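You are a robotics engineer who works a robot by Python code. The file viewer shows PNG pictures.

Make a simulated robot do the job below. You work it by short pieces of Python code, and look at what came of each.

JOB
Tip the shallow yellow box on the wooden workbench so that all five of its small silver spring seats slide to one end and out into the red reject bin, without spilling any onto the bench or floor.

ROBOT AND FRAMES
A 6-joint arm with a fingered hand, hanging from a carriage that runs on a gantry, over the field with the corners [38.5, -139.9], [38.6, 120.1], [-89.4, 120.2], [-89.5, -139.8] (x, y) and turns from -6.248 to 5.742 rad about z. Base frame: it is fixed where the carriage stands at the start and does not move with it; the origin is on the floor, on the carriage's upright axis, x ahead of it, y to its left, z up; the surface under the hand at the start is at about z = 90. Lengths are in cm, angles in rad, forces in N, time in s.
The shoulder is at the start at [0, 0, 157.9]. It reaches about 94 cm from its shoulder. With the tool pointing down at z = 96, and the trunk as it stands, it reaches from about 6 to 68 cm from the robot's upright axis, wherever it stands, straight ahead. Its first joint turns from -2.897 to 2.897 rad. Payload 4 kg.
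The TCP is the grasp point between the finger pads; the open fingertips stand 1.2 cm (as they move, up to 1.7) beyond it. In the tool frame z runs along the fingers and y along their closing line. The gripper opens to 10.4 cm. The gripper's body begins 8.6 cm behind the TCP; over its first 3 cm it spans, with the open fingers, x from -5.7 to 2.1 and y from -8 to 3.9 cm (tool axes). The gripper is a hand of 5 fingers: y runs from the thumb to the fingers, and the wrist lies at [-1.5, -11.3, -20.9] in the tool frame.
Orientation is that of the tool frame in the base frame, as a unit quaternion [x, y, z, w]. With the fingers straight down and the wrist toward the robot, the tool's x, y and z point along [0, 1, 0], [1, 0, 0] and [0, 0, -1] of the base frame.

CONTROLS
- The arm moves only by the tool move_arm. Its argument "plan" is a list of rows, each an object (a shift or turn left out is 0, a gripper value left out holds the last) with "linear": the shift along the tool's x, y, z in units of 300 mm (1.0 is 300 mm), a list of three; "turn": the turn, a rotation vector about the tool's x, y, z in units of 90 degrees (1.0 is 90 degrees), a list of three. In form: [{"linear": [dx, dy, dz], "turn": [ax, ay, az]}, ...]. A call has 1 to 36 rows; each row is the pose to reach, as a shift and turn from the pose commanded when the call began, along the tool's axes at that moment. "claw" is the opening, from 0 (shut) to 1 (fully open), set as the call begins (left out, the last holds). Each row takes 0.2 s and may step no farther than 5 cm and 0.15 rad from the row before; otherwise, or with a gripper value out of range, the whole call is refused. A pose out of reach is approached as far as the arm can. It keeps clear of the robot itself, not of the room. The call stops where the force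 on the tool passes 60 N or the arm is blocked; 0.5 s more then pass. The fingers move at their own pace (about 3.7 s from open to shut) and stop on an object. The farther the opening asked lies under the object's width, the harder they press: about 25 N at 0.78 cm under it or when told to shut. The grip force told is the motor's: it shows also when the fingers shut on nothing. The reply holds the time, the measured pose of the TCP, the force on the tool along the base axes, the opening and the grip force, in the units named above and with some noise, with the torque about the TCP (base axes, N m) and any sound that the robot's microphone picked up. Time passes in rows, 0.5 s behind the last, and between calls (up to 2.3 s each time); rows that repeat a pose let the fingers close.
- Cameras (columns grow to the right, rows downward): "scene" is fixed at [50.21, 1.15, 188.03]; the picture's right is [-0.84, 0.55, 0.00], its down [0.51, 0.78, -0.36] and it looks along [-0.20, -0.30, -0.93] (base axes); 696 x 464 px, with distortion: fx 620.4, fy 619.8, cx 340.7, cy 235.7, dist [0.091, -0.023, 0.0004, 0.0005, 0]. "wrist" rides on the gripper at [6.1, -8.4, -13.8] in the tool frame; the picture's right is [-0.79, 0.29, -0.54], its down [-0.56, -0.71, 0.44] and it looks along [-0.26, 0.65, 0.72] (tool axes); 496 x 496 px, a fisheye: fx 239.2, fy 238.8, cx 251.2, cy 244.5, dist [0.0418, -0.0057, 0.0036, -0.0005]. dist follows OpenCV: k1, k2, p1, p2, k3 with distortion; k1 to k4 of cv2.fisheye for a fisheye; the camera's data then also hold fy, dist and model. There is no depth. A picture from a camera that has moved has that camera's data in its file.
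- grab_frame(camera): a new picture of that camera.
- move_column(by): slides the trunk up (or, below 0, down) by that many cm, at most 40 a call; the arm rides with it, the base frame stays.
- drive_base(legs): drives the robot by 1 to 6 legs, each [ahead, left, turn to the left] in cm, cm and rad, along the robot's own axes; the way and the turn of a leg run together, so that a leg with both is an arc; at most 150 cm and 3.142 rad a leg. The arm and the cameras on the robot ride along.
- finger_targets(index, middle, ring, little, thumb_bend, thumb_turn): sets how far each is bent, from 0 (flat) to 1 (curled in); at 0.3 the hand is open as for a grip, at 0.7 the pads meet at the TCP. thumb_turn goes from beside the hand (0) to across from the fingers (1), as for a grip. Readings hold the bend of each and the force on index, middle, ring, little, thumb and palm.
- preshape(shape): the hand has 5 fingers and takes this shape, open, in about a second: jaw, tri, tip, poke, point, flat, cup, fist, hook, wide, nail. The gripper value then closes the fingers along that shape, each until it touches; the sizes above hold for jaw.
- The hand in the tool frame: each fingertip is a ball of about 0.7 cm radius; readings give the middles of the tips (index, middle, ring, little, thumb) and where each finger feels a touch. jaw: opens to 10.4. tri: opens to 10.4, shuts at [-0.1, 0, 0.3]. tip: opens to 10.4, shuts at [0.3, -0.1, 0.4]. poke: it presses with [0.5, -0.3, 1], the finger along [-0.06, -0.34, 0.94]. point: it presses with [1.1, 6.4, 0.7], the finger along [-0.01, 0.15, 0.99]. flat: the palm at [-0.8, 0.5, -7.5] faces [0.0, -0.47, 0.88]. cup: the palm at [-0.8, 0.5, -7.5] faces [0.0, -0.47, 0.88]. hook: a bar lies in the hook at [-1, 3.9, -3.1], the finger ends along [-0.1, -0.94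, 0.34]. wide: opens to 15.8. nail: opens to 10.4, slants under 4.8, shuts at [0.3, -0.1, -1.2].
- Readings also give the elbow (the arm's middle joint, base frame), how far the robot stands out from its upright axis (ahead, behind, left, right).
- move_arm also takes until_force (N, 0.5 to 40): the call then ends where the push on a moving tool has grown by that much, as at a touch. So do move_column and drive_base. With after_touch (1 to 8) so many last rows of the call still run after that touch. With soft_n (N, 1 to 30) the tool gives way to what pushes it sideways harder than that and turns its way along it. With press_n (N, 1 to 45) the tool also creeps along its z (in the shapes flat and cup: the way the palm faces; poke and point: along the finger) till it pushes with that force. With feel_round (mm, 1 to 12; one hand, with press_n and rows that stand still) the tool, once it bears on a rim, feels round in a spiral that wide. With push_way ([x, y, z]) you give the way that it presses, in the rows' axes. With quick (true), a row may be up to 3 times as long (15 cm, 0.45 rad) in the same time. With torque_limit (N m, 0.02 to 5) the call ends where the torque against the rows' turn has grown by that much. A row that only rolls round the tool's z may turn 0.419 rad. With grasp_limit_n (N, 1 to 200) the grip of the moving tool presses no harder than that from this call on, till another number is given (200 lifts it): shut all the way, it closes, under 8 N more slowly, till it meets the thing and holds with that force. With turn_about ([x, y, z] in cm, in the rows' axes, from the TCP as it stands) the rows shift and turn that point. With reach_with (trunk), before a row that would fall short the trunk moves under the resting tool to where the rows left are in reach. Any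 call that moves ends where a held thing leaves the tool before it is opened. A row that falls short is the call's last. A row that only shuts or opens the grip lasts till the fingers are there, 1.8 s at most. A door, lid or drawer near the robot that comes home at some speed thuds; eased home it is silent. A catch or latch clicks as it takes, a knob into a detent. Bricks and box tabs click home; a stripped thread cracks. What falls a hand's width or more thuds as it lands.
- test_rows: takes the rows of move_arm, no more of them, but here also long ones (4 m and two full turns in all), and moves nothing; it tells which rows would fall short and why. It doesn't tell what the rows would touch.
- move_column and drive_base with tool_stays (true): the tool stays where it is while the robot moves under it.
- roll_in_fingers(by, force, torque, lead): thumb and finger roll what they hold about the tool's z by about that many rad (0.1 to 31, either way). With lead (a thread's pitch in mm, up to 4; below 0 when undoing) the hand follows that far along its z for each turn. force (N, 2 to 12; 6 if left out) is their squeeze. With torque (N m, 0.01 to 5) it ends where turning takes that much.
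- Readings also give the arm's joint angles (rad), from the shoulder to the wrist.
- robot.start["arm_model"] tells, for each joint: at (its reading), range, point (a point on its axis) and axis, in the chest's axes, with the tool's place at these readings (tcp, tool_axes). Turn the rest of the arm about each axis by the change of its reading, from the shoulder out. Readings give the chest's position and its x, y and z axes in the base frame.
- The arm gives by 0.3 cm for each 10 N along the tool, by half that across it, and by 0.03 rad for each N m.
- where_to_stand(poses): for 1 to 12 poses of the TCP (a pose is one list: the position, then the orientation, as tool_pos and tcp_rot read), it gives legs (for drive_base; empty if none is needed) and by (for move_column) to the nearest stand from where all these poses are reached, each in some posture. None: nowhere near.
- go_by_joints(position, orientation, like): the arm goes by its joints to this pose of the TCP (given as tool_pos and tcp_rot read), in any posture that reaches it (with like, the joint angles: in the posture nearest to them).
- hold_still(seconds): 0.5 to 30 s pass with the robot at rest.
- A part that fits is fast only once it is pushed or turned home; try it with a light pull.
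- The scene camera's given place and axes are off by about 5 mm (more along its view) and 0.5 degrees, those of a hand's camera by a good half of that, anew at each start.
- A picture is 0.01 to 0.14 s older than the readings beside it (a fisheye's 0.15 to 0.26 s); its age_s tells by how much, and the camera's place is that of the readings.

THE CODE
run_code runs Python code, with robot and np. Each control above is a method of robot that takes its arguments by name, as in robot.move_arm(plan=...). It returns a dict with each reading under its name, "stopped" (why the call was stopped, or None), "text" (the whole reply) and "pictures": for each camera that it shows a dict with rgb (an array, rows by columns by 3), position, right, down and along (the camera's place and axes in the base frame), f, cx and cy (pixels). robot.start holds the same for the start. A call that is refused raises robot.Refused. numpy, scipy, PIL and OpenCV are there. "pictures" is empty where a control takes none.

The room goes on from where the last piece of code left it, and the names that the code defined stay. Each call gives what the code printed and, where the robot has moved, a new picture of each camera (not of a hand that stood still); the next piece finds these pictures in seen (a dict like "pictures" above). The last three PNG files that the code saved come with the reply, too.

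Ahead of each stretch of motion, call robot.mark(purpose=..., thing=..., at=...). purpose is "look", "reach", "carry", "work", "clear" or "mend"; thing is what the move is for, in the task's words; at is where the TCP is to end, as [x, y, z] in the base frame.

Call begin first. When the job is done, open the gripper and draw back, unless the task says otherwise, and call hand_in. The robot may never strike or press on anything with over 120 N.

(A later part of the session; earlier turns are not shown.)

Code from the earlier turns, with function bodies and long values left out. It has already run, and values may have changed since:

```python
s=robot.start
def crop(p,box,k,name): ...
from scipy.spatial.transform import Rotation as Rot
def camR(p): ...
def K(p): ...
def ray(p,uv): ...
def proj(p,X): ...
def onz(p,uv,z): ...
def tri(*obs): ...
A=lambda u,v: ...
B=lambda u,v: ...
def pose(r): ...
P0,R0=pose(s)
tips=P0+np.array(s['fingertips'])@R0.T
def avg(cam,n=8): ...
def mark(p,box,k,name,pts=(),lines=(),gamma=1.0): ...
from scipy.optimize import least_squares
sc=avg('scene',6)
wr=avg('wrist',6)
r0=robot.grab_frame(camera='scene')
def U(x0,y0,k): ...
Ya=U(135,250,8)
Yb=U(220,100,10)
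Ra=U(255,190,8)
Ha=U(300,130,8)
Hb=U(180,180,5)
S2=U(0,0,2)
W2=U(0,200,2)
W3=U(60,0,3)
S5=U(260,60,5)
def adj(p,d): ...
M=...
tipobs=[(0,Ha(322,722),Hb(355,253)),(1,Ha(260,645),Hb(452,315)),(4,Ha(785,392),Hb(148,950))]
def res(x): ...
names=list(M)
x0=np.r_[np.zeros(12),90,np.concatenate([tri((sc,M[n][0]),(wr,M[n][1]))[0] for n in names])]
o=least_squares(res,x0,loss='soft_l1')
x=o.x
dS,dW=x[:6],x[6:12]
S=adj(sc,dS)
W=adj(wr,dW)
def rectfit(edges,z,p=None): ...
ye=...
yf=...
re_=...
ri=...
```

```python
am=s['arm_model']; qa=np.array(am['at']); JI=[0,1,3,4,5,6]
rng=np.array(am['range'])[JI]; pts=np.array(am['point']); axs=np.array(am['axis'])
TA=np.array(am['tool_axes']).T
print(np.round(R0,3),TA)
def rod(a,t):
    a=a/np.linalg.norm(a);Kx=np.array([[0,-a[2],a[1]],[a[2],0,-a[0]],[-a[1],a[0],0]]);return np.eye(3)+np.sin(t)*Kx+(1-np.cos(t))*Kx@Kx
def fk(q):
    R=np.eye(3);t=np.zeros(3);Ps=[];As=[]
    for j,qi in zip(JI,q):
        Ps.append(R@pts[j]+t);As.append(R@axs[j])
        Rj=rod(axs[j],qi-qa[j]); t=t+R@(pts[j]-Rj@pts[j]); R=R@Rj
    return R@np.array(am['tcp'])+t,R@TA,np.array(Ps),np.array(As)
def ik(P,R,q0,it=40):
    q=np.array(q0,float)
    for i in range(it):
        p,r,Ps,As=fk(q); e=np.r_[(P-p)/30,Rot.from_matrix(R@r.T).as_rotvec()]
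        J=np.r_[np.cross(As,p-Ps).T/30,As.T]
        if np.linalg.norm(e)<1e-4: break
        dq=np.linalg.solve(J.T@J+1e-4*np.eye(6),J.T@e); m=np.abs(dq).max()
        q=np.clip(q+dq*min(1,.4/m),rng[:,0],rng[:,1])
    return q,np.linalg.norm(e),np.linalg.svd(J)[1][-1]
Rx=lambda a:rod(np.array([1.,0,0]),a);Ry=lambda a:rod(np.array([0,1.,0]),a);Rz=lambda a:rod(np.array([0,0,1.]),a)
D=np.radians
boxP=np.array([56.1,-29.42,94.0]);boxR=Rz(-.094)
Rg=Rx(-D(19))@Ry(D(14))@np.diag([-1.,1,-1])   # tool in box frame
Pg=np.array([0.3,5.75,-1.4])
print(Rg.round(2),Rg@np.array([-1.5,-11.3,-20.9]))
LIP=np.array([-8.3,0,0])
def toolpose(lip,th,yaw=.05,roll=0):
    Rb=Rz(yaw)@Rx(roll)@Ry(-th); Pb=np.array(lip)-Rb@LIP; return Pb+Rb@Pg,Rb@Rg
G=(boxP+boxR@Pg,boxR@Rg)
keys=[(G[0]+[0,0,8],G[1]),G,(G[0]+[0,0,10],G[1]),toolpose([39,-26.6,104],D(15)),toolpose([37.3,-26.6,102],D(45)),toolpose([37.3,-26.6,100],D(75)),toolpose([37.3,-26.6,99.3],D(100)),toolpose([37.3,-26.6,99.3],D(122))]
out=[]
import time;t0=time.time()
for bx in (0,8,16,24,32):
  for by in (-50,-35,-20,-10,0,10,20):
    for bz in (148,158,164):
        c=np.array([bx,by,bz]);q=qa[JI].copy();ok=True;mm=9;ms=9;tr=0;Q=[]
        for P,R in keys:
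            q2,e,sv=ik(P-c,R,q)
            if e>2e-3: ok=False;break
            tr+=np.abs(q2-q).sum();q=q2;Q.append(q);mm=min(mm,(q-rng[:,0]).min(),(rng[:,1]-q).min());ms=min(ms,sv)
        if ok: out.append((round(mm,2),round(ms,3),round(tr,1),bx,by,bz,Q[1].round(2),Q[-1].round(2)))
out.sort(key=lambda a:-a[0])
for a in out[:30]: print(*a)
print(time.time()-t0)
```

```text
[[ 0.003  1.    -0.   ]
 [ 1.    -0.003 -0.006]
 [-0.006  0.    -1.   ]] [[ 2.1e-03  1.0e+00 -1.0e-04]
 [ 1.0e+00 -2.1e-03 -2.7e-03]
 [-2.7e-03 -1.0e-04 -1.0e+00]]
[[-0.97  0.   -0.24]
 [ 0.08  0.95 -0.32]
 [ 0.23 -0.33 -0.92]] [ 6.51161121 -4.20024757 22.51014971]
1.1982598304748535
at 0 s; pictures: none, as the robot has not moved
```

```python
rs=np.random.default_rng(0)
def mkkeys(Pg_,Rg_,yaw=.05,lipxy=(37.3,-26.6),LIPb=LIP,sg=-1):
    def tp(z,th,yw):
        Rb=Rz(yw)@Ry(sg*th);Pb=np.array([*lipxy,z])-Rb@LIPb;return Pb+Rb@Pg_,Rb@Rg_
    G=(boxP+boxR@Pg_,boxR@Rg_)
    return [G,(G[0]+[0,0,10],G[1]),tp(104,D(15),yaw),tp(102,D(45),yaw),tp(100,D(75),yaw),tp(99.3,D(100),yaw),tp(99.3,D(120),yaw)]
def search(keys,BX=(-10,0,10,20,30,38),BY=(-80,-65,-50,-35,-20,-5,10,25),BZ=(135,148,160),n=5):
    out=[];best=0
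    for bx in BX:
      for by in BY:
        for bz in BZ:
            c=np.array([bx,by,bz]);sols=[]
            if max(np.linalg.norm(P+R@np.array([-1.5,-11.3,-20.9])-c) for P,R in keys)>70: continue
            for k in range(n):
                q,e,sv=ik(keys[0][0]-c,keys[0][1],qa[JI] if k==0 else rs.uniform(rng[:,0],rng[:,1])*.7,25)
                if e<2e-3 and not any(np.abs(q-z).max()<.05 for z in sols): sols.append(q)
            for q in sols:
                mm=9;ms=9;tr=0;Q=[]
                for P,R in keys:
                    q2,e,sv=ik(P-c,R,q,25)
                    if e>2e-3: break
                    tr+=np.abs(q2-q).sum();q=q2;Q.append(q);mm=min(mm,(q-rng[:,0]).min(),(rng[:,1]-q).min());ms=min(ms,sv)
                out.append((len(Q),round(mm,2),round(ms,3),round(tr,1),bx,by,bz,Q[0].round(2),Q[-1].round(2)))
    out.sort(key=lambda a:(-a[0],-a[1]));return out
t0=time.time()
print('side wall');o1=search(mkkeys(Pg,Rg))
for a in o1[:25]: print(*a)
Rg2=Ry(D(19))@np.array([[0,1,0],[1,0,0],[0,0,-1.]]);Pg2=np.array([7.65,0,-1.4])
print('end wall');o2=search(mkkeys(Pg2,Rg2))
for a in o2[:25]: print(*a)
print(time.time()-t0)
```

```text
side wall
1 0.55 0.212 0.0 20 -50 160 [-0.33  0.51  0.71 -0.92 -1.09 -0.18] [-0.33  0.51  0.71 -0.92 -1.09 -0.18]
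1 0.46 0.155 0.0 20 -5 160 [ 0.64  0.6   0.52 -1.   -1.37 -1.03] [ 0.64  0.6   0.52 -1.   -1.37 -1.03]
1 0.38 0.191 0.0 20 -65 148 [-0.58  0.76  0.65 -1.08 -1.14  0.27] [-0.58  0.76  0.65 -1.08 -1.14  0.27]
1 0.34 0.144 0.0 10 -50 148 [-0.26  0.85  0.46 -1.13 -1.16 -0.02] [-0.26  0.85  0.46 -1.13 -1.16 -0.02]
1 0.3 0.281 0.0 30 -50 160 [-0.39  0.23  1.14 -1.16 -1.16  0.16] [-0.39  0.23  1.14 -1.16 -1.16  0.16]
1 0.26 0.243 0.0 38 -50 160 [-0.48  0.05  1.38 -1.21 -1.16  0.31] [-0.48  0.05  1.38 -1.21 -1.16  0.31]
1 0.23 0.238 0.0 20 -35 160 [ 0.02  0.4   0.87 -1.24 -1.21 -0.2 ] [ 0.02  0.4   0.87 -1.24 -1.21 -0.2 ]
1 0.21 0.183 0.0 30 -80 135 [-0.88  0.99  0.62 -1.26 -1.21  0.79] [-0.88  0.99  0.62 -1.26 -1.21  0.79]
1 0.15 0.113 0.0 20 10 148 [ 0.85  0.97  0.18 -1.11 -1.46 -1.12] [ 0.85  0.97  0.18 -1.11 -1.46 -1.12]
1 0.14 0.206 0.0 20 -20 160 [ 0.37  0.45  0.77 -1.33 -1.31 -0.45] [ 0.37  0.45  0.77 -1.33 -1.31 -0.45]
1 0.11 0.091 0.0 10 -5 148 [ 0.54  0.99  0.14 -1.07 -1.34 -0.87] [ 0.54  0.99  0.14 -1.07 -1.34 -0.87]
1 0.05 0.137 0.0 38 -20 160 [ 0.03 -0.09  1.53  1.42 -1.91 -2.83] [ 0.03 -0.09  1.53  1.42 -1.91 -2.83]
1 0.02 0.251 0.0 30 -65 148 [-0.68  0.55  1.06 -1.44 -1.2   0.77] [-0.68  0.55  1.06 -1.44 -1.2   0.77]
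end wall
5 0.16 0.084 7.8 10 -35 160 [-0.09  0.44  0.89  0.11 -1.02  0.08] [-1.34 -0.58  1.94  1.3   0.11  0.2 ]
5 0.01 0.171 7.7 10 -50 160 [-0.4   0.6   0.6   0.24 -0.91  0.28] [-1.5  -0.2   1.72  1.46  0.06  0.05]
4 0.44 0.103 5.4 10 -20 160 [ 0.23  0.48  0.81 -0.08 -0.98 -0.07] [ 0.65 -0.34  2.13 -0.79 -0.63  0.17]
4 0.24 0.057 6.1 20 -35 160 [-0.13  0.12  1.35  0.17 -1.16  0.06] [-1.21 -0.59  2.28  1.22 -0.51 -0.12]
4 0.01 0.063 6.4 20 -20 160 [ 0.31  0.16  1.3  -0.16 -1.15 -0.06] [ 1.31 -0.51  2.25 -1.45 -0.5   0.2 ]
2 0.57 0.152 1.7 20 -5 160 [ 0.64  0.37  1.   -0.34 -1.07 -0.22] [ 0.71  0.38  1.3  -0.9  -1.34  0.29]
2 0.56 0.091 1.6 0 -35 148 [-0.08  0.73  0.76  0.14 -1.17  0.04] [-0.14  0.76  1.02  0.64 -1.45 -0.41]
2 0.56 0.069 1.3 0 -20 148 [ 0.2   0.78  0.67 -0.07 -1.13 -0.03] [ 0.23  0.76  1.01 -0.37 -1.45  0.24]
2 0.44 0.152 1.4 0 -5 135 [ 0.47  0.99  0.66 -0.49 -1.33  0.12] [ 0.52  1.17  0.61 -1.03 -1.42  0.62]
2 0.36 0.18 1.6 10 -65 148 [-0.66  0.79  0.63  0.53 -1.14  0.24] [-0.71  0.88  0.8   1.11 -1.32 -0.31]
2 0.3 0.134 2.0 20 -50 160 [-0.51  0.25  1.17  0.42 -1.13  0.2 ] [-0.61  0.32  1.41  1.16 -1.35 -0.48]
2 0.26 0.157 1.2 10 10 135 [ 0.78  1.02  0.59 -0.77 -1.29  0.09] [ 0.81  1.21  0.52 -1.2  -1.35  0.51]
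2 0.16 0.17 2.0 10 -5 148 [ 0.55  0.61  0.98 -0.48 -1.27  0.03] [ 0.62  0.77  1.03 -1.3  -1.41  0.79]
2 0.12 0.049 2.0 30 -35 148 [ 0.07 -0.1   2.   -0.84 -1.58  0.86] [-0.08 -0.06  2.26 -0.17 -1.89  0.33]
2 0.12 0.049 2.1 30 -20 148 [ 0.16 -0.04  1.93  0.97 -1.6  -1.03] [ 0.31 -0.01  2.2   0.21 -1.89 -0.41]
2 0.11 0.053 2.3 38 -35 148 [ 0.14 -0.3   2.18 -1.01 -1.56  0.97] [-0.1  -0.28  2.45 -0.2  -1.87  0.38]
2 0.09 0.204 1.7 20 10 148 [ 0.89  0.69  0.84 -0.71 -1.22 -0.1 ] [ 0.94  0.83  0.9  -1.37 -1.33  0.55]
2 0.08 0.046 1.5 10 -5 135 [ 0.38  0.69  1.27  0.82 -1.69 -1.1 ] [ 0.44  0.74  1.47  0.31 -1.93 -0.62]
2 0.06 0.144 1.0 30 25 135 [ 1.19  1.07  0.48 -1.05 -1.25 -0.05] [ 1.21  1.27  0.4  -1.4  -1.29  0.3 ]
2 0.0 0.123 1.9 38 -50 148 [-0.46 -0.09  2.01 -1.15 -1.75  1.67] [-0.59 -0.08  2.29 -0.48 -2.01  1.09]
1 0.84 0.24 0.0 30 -5 160 [ 0.83  0.14  1.32 -0.56 -1.17 -0.19] [ 0.83  0.14  1.32 -0.56 -1.17 -0.19]
1 0.82 0.202 0.0 30 -50 160 [-0.7   0.02  1.47  0.63 -1.19  0.17] [-0.7   0.02  1.47  0.63 -1.19  0.17]
1 0.82 0.19 0.0 30 -35 160 [-0.18 -0.15  1.65  0.23 -1.18  0.06] [-0.18 -0.15  1.65  0.23 -1.18  0.06]
1 0.82 0.198 0.0 30 -20 160 [ 0.43 -0.1   1.6  -0.27 -1.19 -0.07] [ 0.43 -0.1   1.6  -0.27 -1.19 -0.07]
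1 0.8 0.179 0.0 38 -20 160 [ 0.6  -0.29  1.76 -0.4  -1.17 -0.12] [ 0.6  -0.29  1.76 -0.4  -1.17 -0.12]
4.489208459854126
at 0 s; pictures: none, as the robot has not moved
```

```python
t0=time.time()
Rt=np.diag([1.,-1,-1])
opts={
'F +y wall thumb out, pour +x end':mkkeys(np.array([0,5.75,-1.4]),Rx(-D(14))@Ry(-D(12))@Rt,lipxy=(34.7,-26.7),LIPb=np.array([8.3,0,0]),sg=1),
'B +y wall thumb out, pour -x end':mkkeys(np.array([2.5,5.75,-1.4]),Rx(-D(14))@Ry(D(5))@Rt),
'C -y wall thumb out, pour -x end':mkkeys(np.array([-1.5,-5.75,-1.4]),Rx(D(14))@Ry(D(12))@np.diag([-1.,1,-1])),
'A small lean':mkkeys(np.array([0.5,5.75,-1.4]),Rx(-D(14))@Ry(D(6))@np.diag([-1.,1,-1])),
}
for k,keys in opts.items():
    print(k)
    o1=search(keys,BX=(0,8,15,22,30,38),BY=(-90,-75,-60,-50,-40,-30,-15,0,15,30,45),BZ=(140,150,158,164),n=3)
    for a in o1[:16]: print(*a)
print(time.time()-t0)
```

```text
F +y wall thumb out, pour +x end
7 0.38 0.185 10.3 38 45 140 [ 1.27  0.51  1.18  0.2  -0.78  0.23] [ 1.12  0.57  0.9   1.09  0.21 -1.76]
7 0.15 0.173 11.9 38 30 150 [ 1.14  0.11  1.46  0.31 -0.66  0.26] [ 0.93  0.23  1.09  1.31  0.24 -1.6 ]
6 0.44 0.172 8.5 38 45 150 [ 1.28  0.58  0.76  0.15 -0.43  0.3 ] [ 1.18  0.57  0.79  1.03  0.05 -1.4 ]
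6 0.28 0.145 9.8 30 45 140 [ 1.12  0.61  1.01  0.35 -0.71  0.24] [ 1.03  0.64  1.02  1.18 -0.09 -1.66]
6 0.26 0.249 9.6 38 30 158 [ 1.15  0.17  1.14  0.26 -0.4   0.34] [ 1.    0.19  1.1   1.2   0.04 -1.32]
6 0.17 0.096 9.8 22 45 140 [ 0.99  0.78  0.7   0.43 -0.58  0.31] [ 0.9   0.86  0.56  1.3  -0.02 -1.43]
6 0.09 0.16 10.1 30 30 158 [ 0.96  0.29  0.95  0.41 -0.37  0.42] [ 0.82  0.37  0.8   1.38  0.02 -1.18]
6 0.08 0.15 10.9 30 30 150 [ 0.95  0.22  1.31  0.5  -0.63  0.28] [ 0.82  0.27  1.29  1.38 -0.05 -1.56]
5 0.26 0.185 10.6 38 15 164 [ 0.87 -0.12  1.25  0.47 -0.28  0.51] [ 0.87 -0.28  1.65  1.21 -0.26 -1.03]
5 0.19 0.153 11.3 38 15 158 [ 0.85 -0.19  1.52  0.52 -0.46  0.41] [ 0.86 -0.3   1.89  1.28 -0.33 -1.24]
5 0.04 0.13 9.0 22 30 150 [ 0.79  0.38  1.08  0.61 -0.57  0.34] [ 0.8   0.3   1.51  1.42 -0.37 -1.48]
4 0.64 0.205 8.2 30 15 164 [ 0.63  0.04  1.06  0.65 -0.31  0.61] [ 1.06 -0.37  1.91  0.83 -0.56 -0.69]
4 0.46 0.167 8.9 30 15 158 [ 0.62 -0.03  1.36  0.72 -0.49  0.46] [ 1.02 -0.36  2.11  0.99 -0.69 -0.9 ]
4 0.09 0.147 7.1 15 30 150 [ 0.69  0.58  0.75  0.66 -0.47  0.45] [ 0.87  0.29  1.73  1.37 -0.75 -1.25]
4 0.09 0.108 12.7 30 15 150 [ 0.59 -0.06  1.67  0.88 -0.68  0.23] [ 0.97 -0.24  2.35  1.37 -0.81 -1.37]
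4 0.08 0.144 8.2 22 15 158 [ 0.48  0.16  1.13  0.83 -0.48  0.52] [ 0.68 -0.2   2.01  1.39 -0.64 -1.  ]
B +y wall thumb out, pour -x end
7 0.32 0.109 11.2 22 30 150 [ 0.66  0.74  0.46  0.89 -0.47  0.27] [ 1.92  0.18  1.05 -1.14  0.42  1.61]
7 0.24 0.01 11.2 30 45 140 [ 0.96  0.9   0.48  0.71 -0.54  0.05] [ 1.97  0.76  0.38 -1.23  0.43  1.52]
7 0.07 0.119 11.4 30 30 150 [ 0.76  0.46  0.98  0.91 -0.6   0.03] [ 2.13  0.33  0.78 -1.4   0.37  1.46]
7 0.03 0.095 12.3 15 30 140 [ 0.58  0.92  0.43  1.03 -0.58  0.14] [ 1.68  0.04  1.6  -0.79  0.21  1.98]
6 0.22 0.114 9.8 38 45 140 [ 1.08  0.69  0.9   0.69 -0.69 -0.12] [ 2.08  0.71  0.77 -1.24  0.07  1.56]
6 0.16 0.066 10.5 30 30 158 [ 0.78  0.63  0.36  0.74 -0.29  0.38] [ 2.09  0.31  0.77 -1.3   0.19  1.18]
6 0.11 0.154 10.9 22 15 158 [ 0.38  0.5   0.58  1.06 -0.5   0.44] [ 2.11 -0.2   1.41 -1.31  0.14  1.3 ]
6 0.03 0.131 10.6 38 30 150 [ 0.9   0.29  1.25  0.84 -0.65 -0.07] [ 2.27  0.32  1.08 -1.43  0.06  1.48]
5 0.16 0.167 9.3 30 15 164 [ 0.47  0.34  0.63  0.95 -0.4   0.52] [ 2.24 -0.21  1.48 -1.31 -0.16  1.01]
5 0.09 0.183 9.7 30 15 158 [ 0.46  0.23  1.04  1.09 -0.56  0.24] [ 2.24 -0.26  1.75 -1.35 -0.22  1.23]
4 0.34 0.177 7.3 38 15 164 [ 0.59  0.1   1.    0.9  -0.43  0.37] [ 2.18 -0.32  1.82 -1.09 -0.48  0.76]
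4 0.16 0.14 8.1 38 15 158 [ 0.58  0.03  1.31  1.03 -0.57  0.15] [ 2.2  -0.32  2.03 -1.23 -0.57  0.99]
2 0.04 0.289 1.0 22 30 140 [ 0.64  0.66  0.96  1.15 -0.7  -0.17] [ 0.63  0.75  1.17  1.42 -0.78 -0.55]
1 0.34 0.331 0.0 38 30 140 [ 0.87  0.34  1.53  1.12 -0.84 -0.45] [ 0.87  0.34  1.53  1.12 -0.84 -0.45]
1 0.29 0.395 0.0 30 30 140 [ 0.74  0.48  1.29  1.17 -0.77 -0.35] [ 0.74  0.48  1.29  1.17 -0.77 -0.35]
1 0.27 0.154 0.0 15 15 150 [ 0.32  0.66  0.58  1.19 -0.59  0.29] [ 0.32  0.66  0.58  1.19 -0.59  0.29]
C -y wall thumb out, pour -x end
7 0.41 0.167 9.7 22 -90 150 [-0.71  0.64  0.63 -0.83 -0.47 -0.03] [-1.8   0.27  1.01  0.91  0.35 -1.61]
7 0.32 0.142 9.8 30 -90 150 [-0.82  0.41  1.04 -0.8  -0.57  0.14] [-2.01  0.38  0.81  1.15  0.34 -1.5 ]
7 0.2 0.178 10.8 22 -75 158 [-0.42  0.41  0.72 -1.01 -0.47 -0.21] [-1.98 -0.    1.01  1.18  0.42 -1.33]
7 0.18 0.137 10.0 15 -90 140 [-0.61  0.8   0.66 -1.   -0.6   0.14] [-1.59  0.16  1.5   0.64  0.09 -1.91]
7 0.13 0.098 10.2 22 -90 140 [-0.69  0.59  1.06 -1.06 -0.7   0.35] [-1.79  0.18  1.48  0.83  0.11 -1.92]
7 0.1 0.123 10.8 38 -90 140 [-0.94  0.28  1.57 -0.95 -0.85  0.54] [-2.18  0.38  1.19  1.23  0.16 -1.85]
7 0.09 0.116 10.5 30 -90 140 [-0.8   0.42  1.36 -1.04 -0.78  0.48] [-2.    0.25  1.38  1.04  0.13 -1.9 ]
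7 0.01 0.189 10.5 15 -75 150 [-0.35  0.56  0.76 -1.16 -0.58 -0.04] [-1.62 -0.19  1.56  0.7   0.32 -1.72]
6 0.43 0.118 8.8 30 -90 158 [-0.84  0.55  0.5  -0.67 -0.28 -0.14] [-1.95  0.36  0.79  1.03  0.16 -1.22]
6 0.22 0.213 9.7 30 -75 158 [-0.52  0.17  1.11 -0.99 -0.52 -0.06] [-2.18 -0.06  1.35  1.24  0.04 -1.31]
6 0.2 0.192 9.6 30 -75 164 [-0.53  0.27  0.71 -0.88 -0.34 -0.31] [-2.18  0.05  0.96  1.26  0.12 -1.04]
6 0.01 0.217 9.7 38 -75 158 [-0.66 -0.02  1.34 -0.89 -0.51  0.01] [-2.4   0.09  1.15  1.46 -0.02 -1.25]
6 0.01 0.099 9.7 38 -75 164 [-0.68  0.05  1.03 -0.79 -0.35 -0.17] [-2.4   0.26  0.6   1.46  0.02 -0.87]
5 0.03 0.138 9.7 38 -75 150 [-0.64 -0.05  1.65 -1.07 -0.67  0.29] [-2.25 -0.07  1.93  1.35 -0.4  -1.53]
1 0.34 0.088 0.0 22 -60 164 [-0.04  0.42  0.39 -1.13 -0.51 -0.64] [-0.04  0.42  0.39 -1.13 -0.51 -0.64]
1 0.28 0.417 0.0 30 -75 150 [-0.5   0.13  1.43 -1.19 -0.66  0.25] [-0.5   0.13  1.43 -1.19 -0.66  0.25]
A small lean
6 0.03 0.086 12.2 15 -60 158 [-0.5   0.73  0.38 -0.6  -0.85 -0.42] [-1.84  0.14  1.04  1.43  0.14 -1.18]
5 0.21 0.031 10.4 15 -50 164 [-0.33  0.68  0.24 -0.56 -0.75 -0.68] [-1.67 -0.23  1.61  1.14 -0.25 -1.22]
5 0.06 0.082 10.7 22 -60 158 [-0.55  0.45  0.9  -0.78 -1.03 -0.14] [-1.88  0.05  1.55  1.41 -0.33 -1.43]
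4 0.14 0.113 8.4 22 -50 164 [-0.36  0.33  0.87 -0.75 -0.97 -0.4 ] [-1.44 -0.26  1.93  0.89 -0.85 -1.21]
3 0.39 0.077 3.0 22 -75 150 [-0.79  0.8   0.53 -0.59 -0.98 -0.09] [-1.03  0.6   1.34 -0.96 -1.46  0.38]
2 0.29 0.101 1.3 15 -75 140 [-0.7   1.03  0.38 -0.75 -1.06 -0.01] [-0.67  1.12  0.52 -1.17 -1.19  0.42]
2 0.09 0.182 1.9 15 -40 164 [-0.1   0.48  0.61 -0.77 -0.96 -0.66] [-0.05  0.46  0.99 -1.38 -1.15 -0.03]
2 0.06 0.102 1.9 8 -40 158 [-0.08  0.72  0.38 -0.79 -0.97 -0.66] [-0.04  0.71  0.76 -1.4  -1.15 -0.01]
1 0.62 0.301 0.0 30 -60 158 [-0.64  0.25  1.2  -0.85 -1.09  0.04] [-0.64  0.25  1.2  -0.85 -1.09  0.04]
1 0.59 0.196 0.0 15 -30 164 [ 0.13  0.46  0.65 -0.88 -1.04 -0.78] [ 0.13  0.46  0.65 -0.88 -1.04 -0.78]
1 0.57 0.239 0.0 15 -50 158 [-0.29  0.51  0.78 -0.89 -1.04 -0.31] [-0.29  0.51  0.78 -0.89 -1.04 -0.31]
1 0.52 0.311 0.0 22 -40 164 [-0.09  0.24  1.   -0.95 -1.05 -0.46] [-0.09  0.24  1.   -0.95 -1.05 -0.46]
1 0.46 0.241 0.0 15 -60 150 [-0.46  0.65  0.81 -1.01 -1.11  0.02] [-0.46  0.65  0.81 -1.01 -1.11  0.02]
1 0.44 0.185 0.0 8 -50 150 [-0.24  0.75  0.62 -1.03 -1.09 -0.2 ] [-0.24  0.75  0.62 -1.03 -1.09 -0.2 ]
1 0.43 0.293 0.0 30 -40 164 [-0.1   0.02  1.28 -1.04 -1.09 -0.34] [-0.1   0.02  1.28 -1.04 -1.09 -0.34]
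1 0.4 0.126 0.0 8 -30 158 [ 0.12  0.69  0.43 -0.9  -1.05 -0.74] [ 0.12  0.69  0.43 -0.9  -1.05 -0.74]
8.828362464904785
at 0 s; pictures: none, as the robot has not moved
```

```python
def onx(p,uv,x):
    o,d=ray(p,uv); return o+d*(x-o[0])/d[0]
print('bench back',[onz(W,uv,90).round(1) for uv in [(160,40),(215,76),(258,108)]])
print('shelf back',[onx(S,u,74).round(1) for u in (S2(0,780),S2(70,927))],'peg',onx(W,W3(1193,417),74).round(1),onx(W,W3(1165,148),74).round(1))
print('bench end',[onz(S,u,90).round(1) for u in (S2(0,172),S2(355,0))],'room wall',[onz(S,u,0).round(1) for u in (S2(30,150),S2(330,15))])
Rg=Rx(D(17))@Ry(D(10))@np.diag([-1.,1,-1]); Pg=np.array([-2.2,-5.75,-1.4])
G=(boxP+boxR@Pg,boxR@Rg)
keys=[G,(G[0]-12*G[1][:,2],G[1]),(G[0]+[0,0,11],G[1])]+[toolpose([xx,-26.7,z],D(t)) for xx,z,t in((42,105,5),(38,104,20),(37.3,102,45),(37.3,101,60),(37.3,100,75),(37.3,99.5,90),(37.3,99.3,105),(37.3,99.3,122))]
o1=search(keys,BX=(16,19,22,25,28),BY=(-90,-85,-80,-75,-70),BZ=(158,),n=3)
for a in o1[:10]: print(*a)
o1=search(keys,BX=(16,19,22,25,28),BY=(-95,-90,-85,-80,-75),BZ=(152,),n=3)
for a in o1[:6]: print(*a)
```

```text
bench back [array([74.9,  8.9, 90. ]), array([73.8, -9.6, 90. ]), array([ 73.4, -22.9,  90. ])]
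shelf back [array([ 74. , -23.9, 125.7]), array([ 74., -16., 125.])] peg [ 74.  -60.9 120.6] [ 74.  -42.6 130.7]
bench end [array([ 66.8, -89.4,  90. ]), array([ 30.7, -89.8,  90. ])] room wall [array([  75.7, -173.7,    0. ]), array([  18. , -172.4,   -0. ])]
11 0.24 0.102 11.1 22 -80 158 [-0.54  0.46  0.63 -0.89 -0.34 -0.26] [-1.87  0.15  0.76  1.09  0.57 -1.33]
11 0.23 0.058 11.4 25 -80 158 [-0.57  0.35  0.82 -0.89 -0.38 -0.18] [-1.98  0.22  0.6   1.24  0.54 -1.21]
11 0.11 0.143 11.1 19 -75 158 [-0.39  0.47  0.58 -0.99 -0.38 -0.33] [-1.79 -0.05  1.03  0.97  0.58 -1.43]
11 0.1 0.152 11.2 22 -75 158 [-0.42  0.35  0.79 -1.   -0.42 -0.23] [-1.94 -0.01  0.95  1.13  0.52 -1.35]
11 0.09 0.131 11.4 25 -75 158 [-0.45  0.26  0.95 -1.   -0.44 -0.17] [-2.07  0.05  0.86  1.27  0.46 -1.27]
11 0.07 0.099 11.7 28 -75 158 [-0.49  0.17  1.07 -0.98 -0.46 -0.13] [-2.18  0.12  0.72  1.4   0.41 -1.19]
11 0.01 0.091 11.4 16 -70 158 [-0.26  0.55  0.43 -1.06 -0.4  -0.44] [-1.66 -0.2   1.19  0.81  0.62 -1.51]
10 0.39 0.2 9.6 28 -85 158 [-0.73  0.37  0.78 -0.76 -0.33 -0.14] [-1.95  0.18  0.96  1.01  0.25 -1.32]
10 0.38 0.15 9.6 25 -85 158 [-0.68  0.48  0.59 -0.78 -0.29 -0.22] [-1.85  0.14  1.02  0.91  0.27 -1.36]
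10 0.25 0.244 9.8 28 -80 158 [-0.62  0.26  0.96 -0.87 -0.4  -0.13] [-2.02  0.04  1.14  1.07  0.21 -1.34]
11 0.37 0.086 10.6 28 -90 152 [-0.81  0.41  0.93 -0.75 -0.46  0.02] [-1.94  0.39  0.64  1.09  0.48 -1.44]
11 0.36 0.152 10.3 22 -90 152 [-0.72  0.6   0.6  -0.78 -0.37 -0.11] [-1.77  0.29  0.84  0.88  0.49 -1.58]
11 0.36 0.126 10.4 25 -90 152 [-0.76  0.5   0.79 -0.77 -0.42 -0.03] [-1.86  0.33  0.77  0.98  0.48 -1.52]
11 0.23 0.176 10.3 19 -85 152 [-0.59  0.56  0.66 -0.89 -0.42 -0.12] [-1.7   0.1   1.12  0.77  0.45 -1.67]
11 0.23 0.179 10.6 28 -85 152 [-0.71  0.3   1.11 -0.85 -0.51  0.06] [-1.99  0.19  0.97  1.09  0.4  -1.55]
11 0.22 0.027 10.7 16 -85 152 [-0.56  0.76  0.26 -0.86 -0.3  -0.3 ] [-1.59  0.09  1.14  0.65  0.47 -1.71]
at 0 s; pictures: none, as the robot has not moved
```

```python
from scipy.spatial.transform import Slerp
cmd=[P0.copy(),R0.copy()]
def rows(poses,c=None):
    P,R=c or cmd
    return [{'linear':(R.T@(p-P)/30).tolist(),'turn':(Rot.from_matrix(R.T@r).as_rotvec()/(np.pi/2)).tolist()} for p,r in poses]
def show(r): print(r['text'])
def go(poses,**kw):
    global last
    last=robot.move_arm(plan=rows(poses),**kw)
    if last['stopped']: cmd[:]=pose(last)
    else: cmd[:]=[poses[-1][0].copy(),poses[-1][1].copy()]
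    show(last); return last
def bez(C,t):
    C=[np.array(c,float) for c in C]
    while len(C)>1: C=[a+(b-a)*t for a,b in zip(C[:-1],C[1:])]
    return C[0]
def rint(Ra_,Rb_,t): return Ra_@Rot.from_rotvec(t*Rot.from_matrix(Ra_.T@Rb_).as_rotvec()).as_matrix()
ease=lambda t:t*t*(3-2*t)
def curve(C,Ra_,Rb_,n): return [(bez(C,ease((i+1)/n)),rint(Ra_,Rb_,ease((i+1)/n))) for i in range(n)]
H=1.6; STAND=np.array([22,-80,0.])
PRE=G[0]+[-1,-3,13]
P1=Rz(-H)@(PRE-STAND); R1=Rz(-H)@G[1]
print(G[0],P1,R1.round(2))
path1=curve([P0,P0+[-1.5,0,6.5],P0+[3,0,8.5],P1],R0,R1,11)
q=qa[JI].copy()
for p,r in path1:
    q,e,sv=ik(p-np.array([0.04,-.14,158]),r,q); print(p.round(1),(p+r@np.array([1.08,5.82,.27])).round(1),q.round(2),round(e,4),round(sv,2))
show(robot.test_rows(plan=rows(path1)))
```

```text
[ 53.37000807 -34.93811961  92.6       ] [ 41.1571556  -31.58524521 105.6       ] [[ 0.07  0.95  0.31]
 [ 0.98 -0.12  0.14]
 [ 0.17  0.29 -0.94]]
[ 25.  -31.9  98.5] [ 30.8 -30.9  98.2] [ 1.4   0.15  1.48 -1.47 -0.93  0.1 ] 0.0177 0.32
[ 24.8 -31.9  99.6] [ 30.7 -30.9  99.5] [ 1.42  0.16  1.5  -1.47 -0.91  0.17] 0.0978 0.33
[ 24.9 -31.9 101.1] [ 30.7 -31.  101.2] [ 1.45  0.18  1.53 -1.47 -0.87  0.26] 0.1913 0.33
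[ 25.4 -31.9 102.7] [ 31.3 -31.  103. ] [ 1.46  0.19  1.56 -1.47 -0.83  0.33] 0.2604 0.35
[ 26.7 -31.9 104.1] [ 32.6 -31.1 104.6] [ 1.45  0.21  1.57 -1.47 -0.79  0.39] 0.2752 0.36
[ 28.8 -31.9 105. ] [ 34.6 -31.1 105.9] [ 1.41  0.22  1.57 -1.47 -0.76  0.41] 0.2249 0.37
[ 31.6 -31.8 105.6] [ 37.4 -31.2 106.7] [ 1.35  0.23  1.54 -1.47 -0.73  0.41] 0.121 0.38
[ 34.8 -31.7 105.8] [ 40.6 -31.2 107.1] [ 1.28  0.24  1.5  -1.46 -0.7   0.39] 0.0 0.39
[ 37.9 -31.7 105.8] [ 43.7 -31.2 107.2] [ 1.21  0.26  1.45 -1.36 -0.68  0.35] 0.0 0.4
[ 40.3 -31.6 105.7] [ 46.  -31.2 107.2] [ 1.16  0.27  1.41 -1.29 -0.66  0.33] 0.0 0.4
[ 41.2 -31.6 105.6] [ 46.8 -31.2 107.2] [ 1.14  0.28  1.39 -1.26 -0.65  0.32] 0.0 0.4
would fall short: row 1, 2, 3, 4, 5, 6, 7, 8 (row 1: joint 4 at its end (1 is at the shoulder); short by 0.4 cm and 0.0 rad; another posture of the arm reaches the last pose; with reach_with the robot looks for a place from which the rows are in reach)
fingertips at the last pose, as now bent (base frame): [[46.8, -31.2, 107.2], [46.8, -33.3, 106.8], [46.5, -35.4, 106.8], [45.4, -38.0, 108.0], [35.6, -30.9, 103.7]]
at 0 s; pictures: scene, wrist
```

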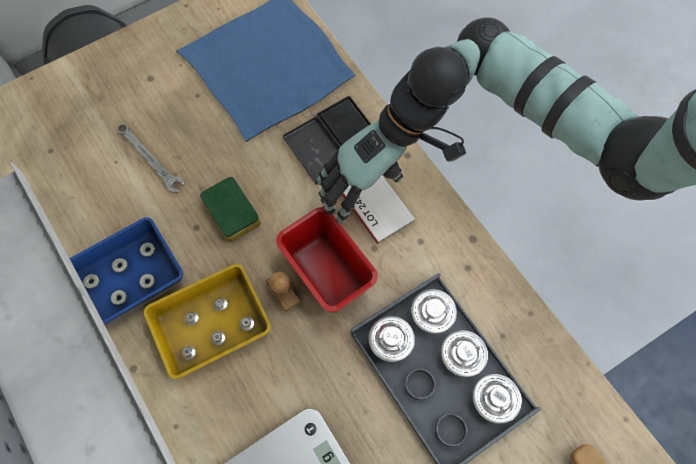

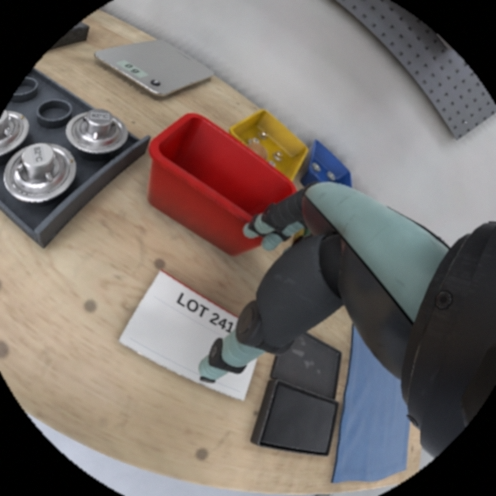

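```python
c0=np.array([0.04,-.14,158.]); q0=qa[JI].copy(); q1,_,_=ik(P1-c0,R1,q0)
C=[P0,P0+[-1.2,0,5],P0+[6,0,7.5],P1]
path1=[];q=q0.copy();n=11
for i in range(n):
    t=ease((i+1)/n); p=bez(C,t); Rr=rint(R0,R1,t); j5=q0[3]+.015*min(1,t*10)*(1-t)+(q1[3]-q0[3])*t*t
    f=lambda q:np.r_[(fk(q)[0]+c0-p)*10,(q[3]-j5)*100,Rot.from_matrix(fk(q)[1]@Rr.T).as_rotvec()]
    q=least_squares(f,q).x; r=fk(q)[1]; path1.append((p,r))
    print(p.round(1),[(p+r@np.array(v)).round(1) for v in ([1.08,5.82,.27],[-1.03,5.82,.41],[0,-6,.2])],q.round(2),Rot.from_matrix(r@R0.T).as_rotvec().round(2))
show(robot.test_rows(plan=rows(path1)))
```

```text
[ 25.  -31.9  98.4] [array([ 30.9, -30.9,  98.1]), array([ 30.8, -33.1,  98. ]), array([ 19. , -31.9,  98.1])] [ 1.4   0.14  1.49 -1.46 -0.93  0.09] [-0.01 -0.01 -0.01]
[ 25.  -31.9  99.3] [array([ 30.8, -31.1,  99.1]), array([ 30.7, -33.3,  99.1]), array([ 19. , -31.7,  98.9])] [ 1.41  0.11  1.56 -1.45 -0.91  0.1 ] [-0.03 -0.03 -0.04]
[ 25.2 -31.9 100.5] [array([ 31.1, -31.3, 100.6]), array([ 31. , -33.5, 100.5]), array([ 19.3, -31.5,  99.9])] [ 1.42  0.08  1.63 -1.44 -0.89  0.13] [-0.05 -0.06 -0.08]
[ 26.1 -31.9 101.9] [array([ 32. , -31.5, 102.2]), array([ 31.8, -33.6, 102.1]), array([ 20.2, -31.3, 101. ])] [ 1.42  0.07  1.68 -1.43 -0.86  0.17] [-0.05 -0.11 -0.11]
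[ 27.8 -31.9 103.1] [array([ 33.7, -31.6, 103.7]), array([ 33.4, -33.7, 103.6]), array([ 22. , -31.1, 102. ])] [ 1.39  0.07  1.69 -1.41 -0.82  0.22] [-0.04 -0.15 -0.13]
[ 30.2 -31.9 104.1] [array([ 36. , -31.6, 105. ]), array([ 35.7, -33.7, 104.9]), array([ 24.4, -31. , 102.8])] [ 1.35  0.09  1.68 -1.39 -0.78  0.26] [-0.01 -0.2  -0.14]
[ 33.  -31.8 104.9] [array([ 38.8, -31.6, 106. ]), array([ 38.6, -33.7, 105.8]), array([ 27.3, -31. , 103.3])] [ 1.3   0.13  1.63 -1.36 -0.74  0.3 ] [ 0.03 -0.24 -0.14]
[ 36.  -31.7 105.3] [array([ 41.7, -31.5, 106.7]), array([ 41.5, -33.5, 106.3]), array([ 30.3, -30.9, 103.6])] [ 1.24  0.18  1.55 -1.32 -0.71  0.32] [ 0.08 -0.27 -0.12]
[ 38.6 -31.7 105.5] [array([ 44.3, -31.3, 107. ]), array([ 44.2, -33.4, 106.6]), array([ 32.9, -30.9, 103.7])] [ 1.19  0.23  1.48 -1.29 -0.68  0.32] [ 0.12 -0.29 -0.11]
[ 40.5 -31.6 105.6] [array([ 46.2, -31.2, 107.2]), array([ 46. , -33.3, 106.7]), array([ 34.8, -30.9, 103.7])] [ 1.16  0.27  1.41 -1.27 -0.66  0.32] [ 0.15 -0.3  -0.1 ]
[ 41.2 -31.6 105.6] [array([ 46.8, -31.2, 107.2]), array([ 46.7, -33.2, 106.7]), array([ 35.5, -30.9, 103.7])] [ 1.14  0.28  1.39 -1.26 -0.65  0.32] [ 0.16 -0.31 -0.09]
every row is in reach
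fingertips at the last pose, as now bent (base frame): [[46.8, -31.2, 107.2], [46.8, -33.3, 106.8], [46.5, -35.4, 106.8], [45.4, -38.0, 108.0], [35.6, -30.9, 103.7]]
at 0 s; pictures: scene, wrist
```

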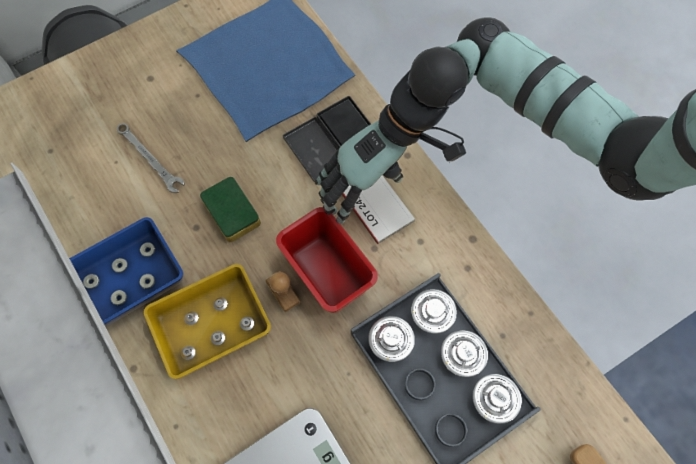

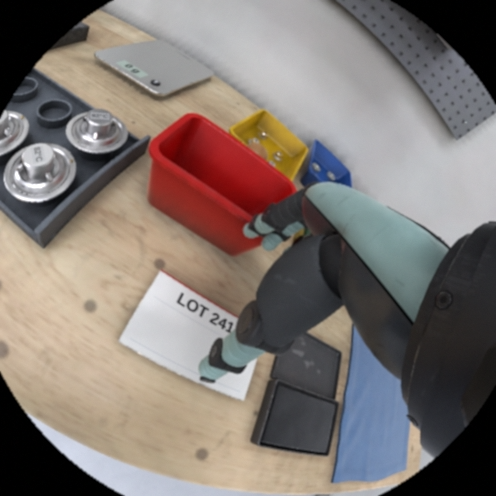

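```python
robot.mark(purpose='reach',thing='shallow yellow box',at=G[0].round(1).tolist())
r1=go(path1,claw=0.28)
```

```text
t: 2.6
tool_pos: [41.18, -31.79, 105.69]
tcp_rot: [0.729, 0.663, 0.163, 0.053]
contact_force: [-0.8, 0.2, 0.5]
wrist_torque: [0.05, 0.0, 0.0]
width: 2.69
gripper_force: 0.0
shape: jaw
bend: [0.59, 0.59, 0.59, 0.59, 0.6, 1.0]
finger forces: [0.1, 0.0, 0.1, 0.0, 0.0, 0.0]
fingertips: [[0.71, 2.2, 0.43], [-0.96, 2.08, 0.42], [-2.76, 2.2, -0.05], [-4.77, 2.31, -1.19], [0.02, -2.33, 0.28]]
joint angles: [1.147, 0.286, 0.0, 1.381, -1.262, -0.646, 0.316]
elbow: [6.19, -12.99, 123.29]
joints allow a turn about the tool's z of: [1.047, -0.349]
trunk travel left (down, up): [-52.9, 6.9]
robot x, y, heading: [0.27, 0.3, 0.001]
stands out: [45.9, 9.4, 9.4, 40.1]
chest position: [0.05, -0.14, 158.1]
chest axes: [[1.0, 0.0, 0.0001], [0.0, 1.0, 0.0], [-0.0001, 0.0, 1.0]]
at 3 s; pictures: scene, wrist
```

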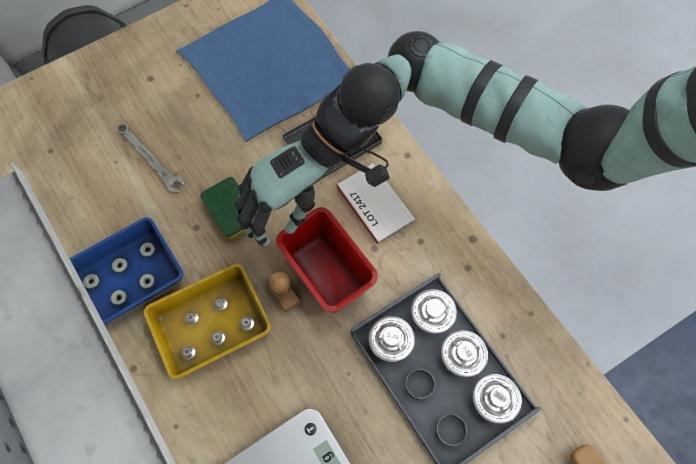

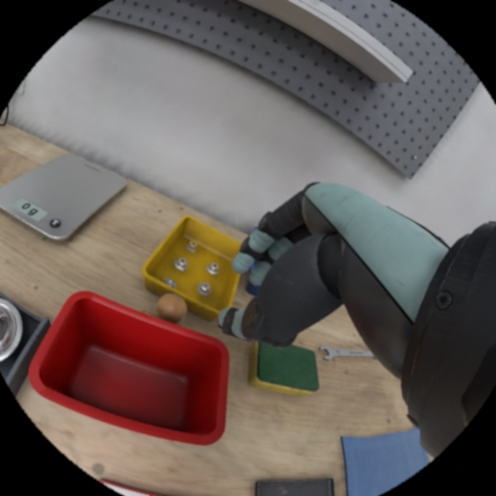

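```python
sc1=avg('scene',4); wr1=avg('wrist',4)
S1=adj(sc1,dS);W1=adj(wr1,dW)
def rect(c,yaw,L,Wd,z): return [np.array([c[0],c[1],z])+Rz(yaw)@np.array([a*L/2,b*Wd/2,0]) for a,b in((1,1),(-1,1),(-1,-1),(1,-1),(1,1))]
Ls=[rect((56.1,-29.42),-.094,16.58,12.75,94),rect((36.04,-26.63),.05,10.1,15.65,98),rect((36.03,-26.7),.05,8.48,13.74,98)]
Pm,Rm=pose(r1); tips1=Pm+np.array(r1['fingertips'])@Rm.T
mark(W1,(10,190,310,490),4,'a.png',tips1,Ls)
mark(S1,(220,160,340,280),8,'b.png',tips1,gamma=.7)
mark(W1,(130,200,290,350),7,'c.png',gamma=.9)
print('shelf',tri((S,S2(26,328)),(W1,(412,71))),tri((S,S2(30,345)),(W1,(406,82))))
```

```text
shelf (array([ 62.25, -41.63, 132.07]), [0.15, 0.15]) (array([ 62.81, -41.99, 130.33]), [0.2, 0.2])
at 3 s; pictures: a.png, b.png, c.png
```

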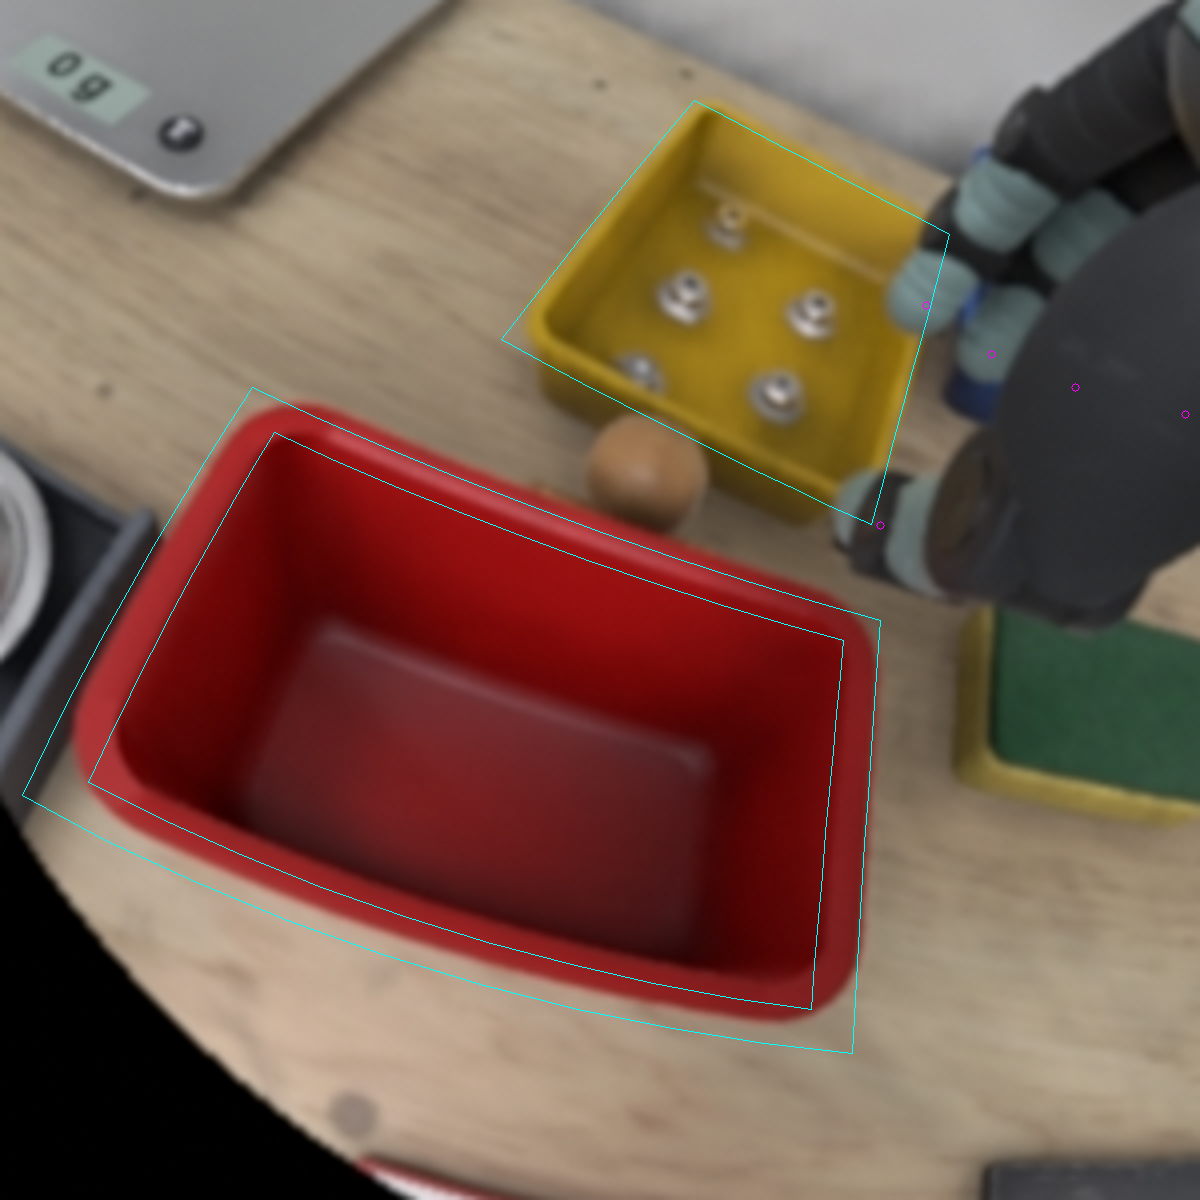

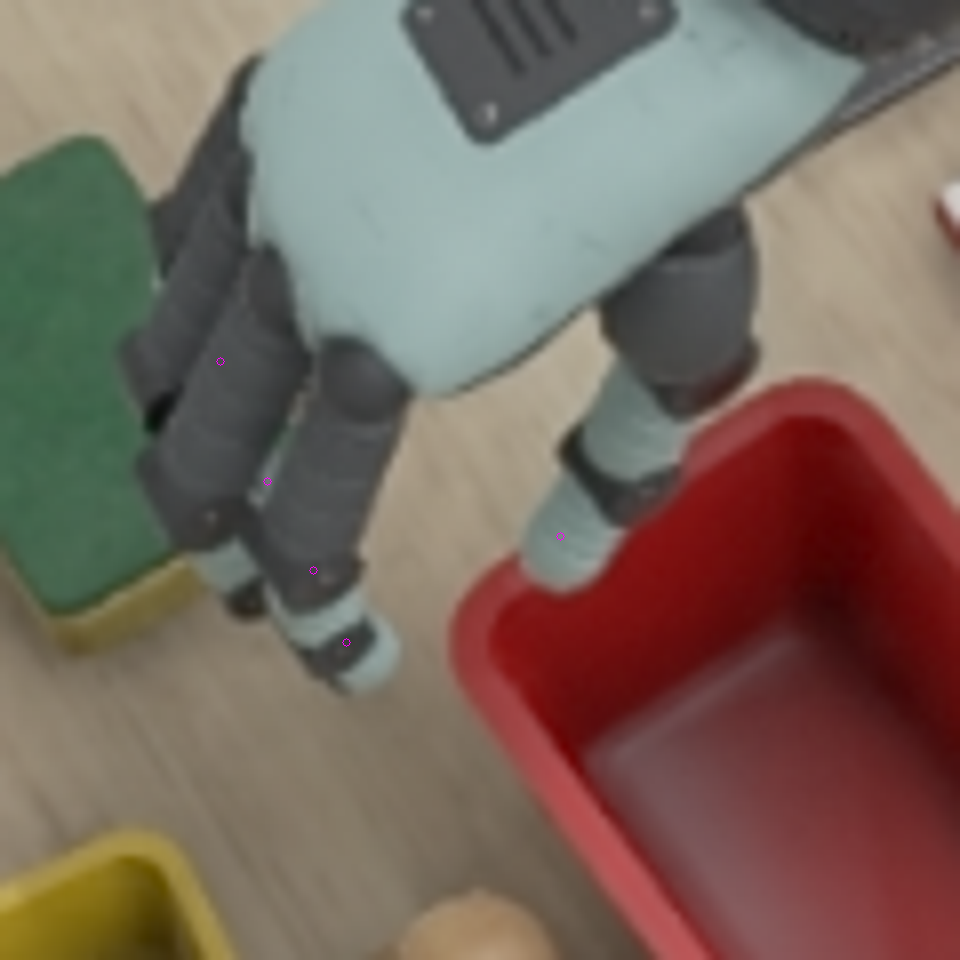

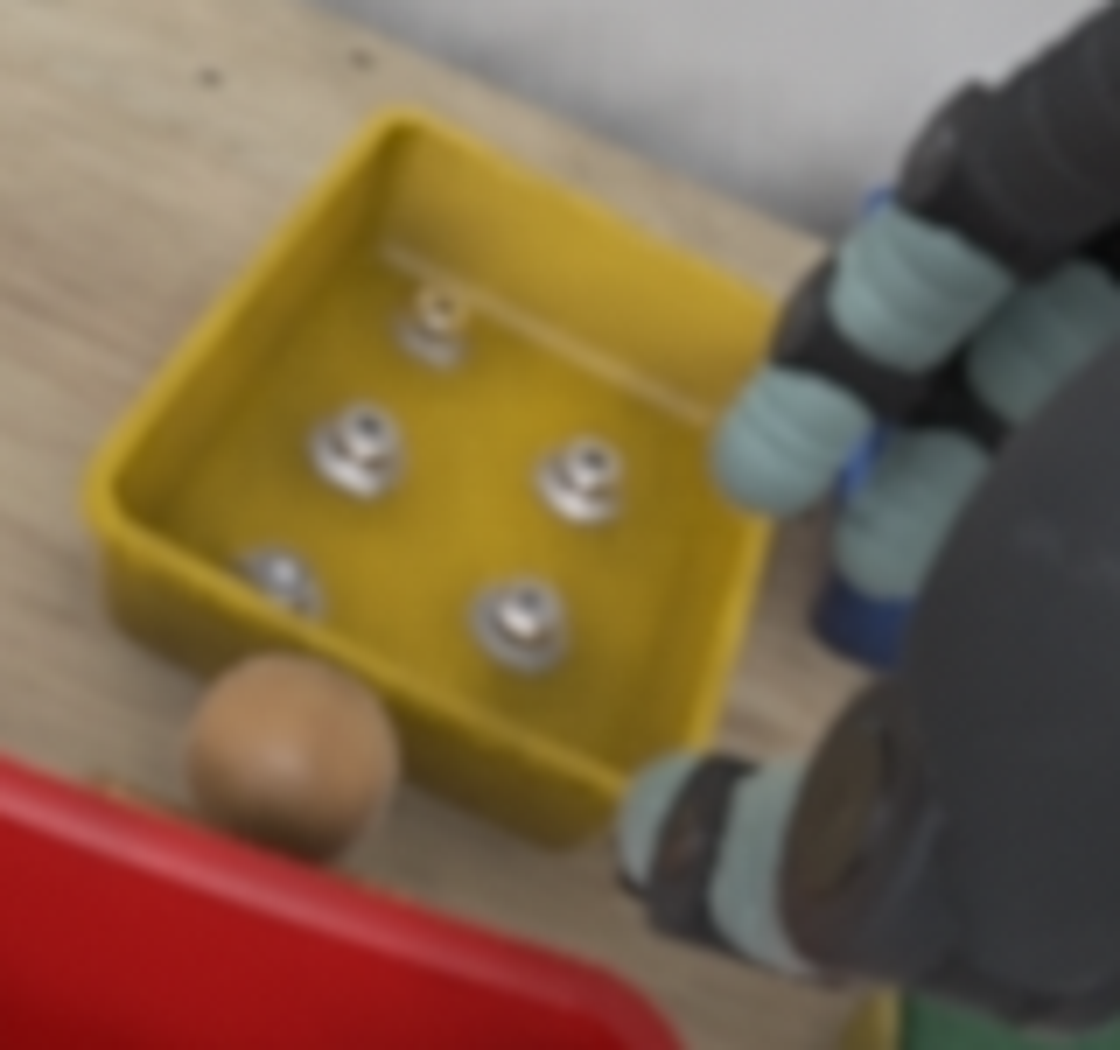

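```python
V=np.array([[np.sin(H),-(1-np.cos(H))],[1-np.cos(H),np.sin(H)]])/H
al=np.linalg.solve(V,STAND[:2]);print(al)
robot.mark(purpose='reach',thing='shallow yellow box',at=G[0].round(1).tolist())
r2=robot.drive_base(legs=[[float(al[0]),float(al[1]),H]]);show(r2)
cmd[:]=pose(r2)
```

```text
[-46.90662303 -79.75773444]
t: 7.3
tool_pos: [49.73, -35.39, 105.58]
tcp_rot: [0.022, 0.985, 0.152, -0.08]
contact_force: [-0.8, 1.0, -0.1]
wrist_torque: [0.0, 0.03, 0.02]
width: 2.7
gripper_force: 0.0
shape: jaw
bend: [0.59, 0.59, 0.59, 0.59, 0.6, 1.0]
finger forces: [0.1, 0.0, 0.0, 0.0, 0.1, 0.0]
fingertips: [[0.71, 2.2, 0.43], [-0.96, 2.08, 0.42], [-2.76, 2.2, -0.05], [-4.77, 2.31, -1.19], [0.02, -2.33, 0.28]]
joint angles: [1.147, 0.284, 0.0, 1.382, -1.26, -0.646, 0.316]
elbow: [32.59, -71.4, 123.07]
trunk travel left (down, up): [-52.9, 6.9]
robot x, y, heading: [20.28, -77.7, 1.627]
stands out: [45.8, 9.4, 9.4, 40.0]
chest position: [20.13, -77.95, 157.96]
chest axes: [[-0.0498, 0.9988, 0.0001], [-0.9988, -0.0498, -0.0001], [-0.0001, -0.0001, 1.0]]
cut short: leg 1
at 7 s; pictures: scene, wrist
```

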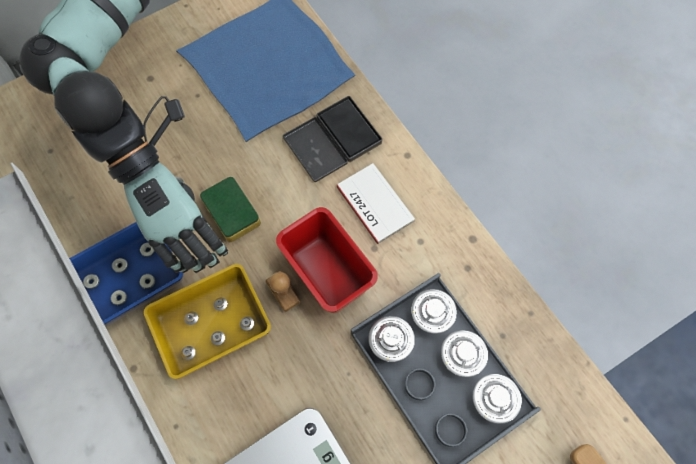

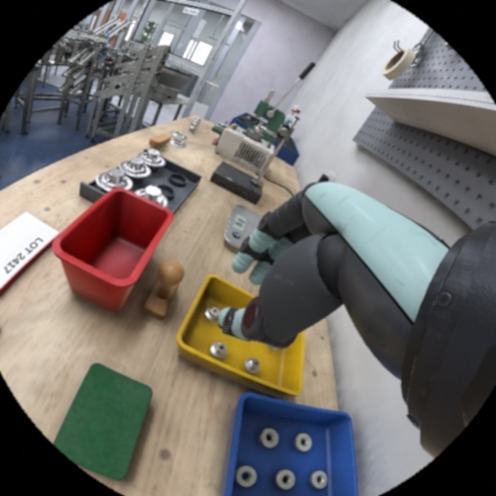

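```python
sc2=avg('scene',4); wr2=avg('wrist',4)
S_2=adj(sc2,dS);W_2=adj(wr2,dW)
Pm,Rm=pose(r2); tips2=Pm+np.array(r2['fingertips'])@Rm.T
mark(W_2,(40,175,200,335),7,'a.png',gamma=.9)
mark(W_2,(165,260,325,420),7,'b.png',gamma=.9)
mark(S_2,(130,180,250,300),8,'c.png',tips2,gamma=.7)
```

```text
at 7 s; pictures: a.png, b.png, c.png
```

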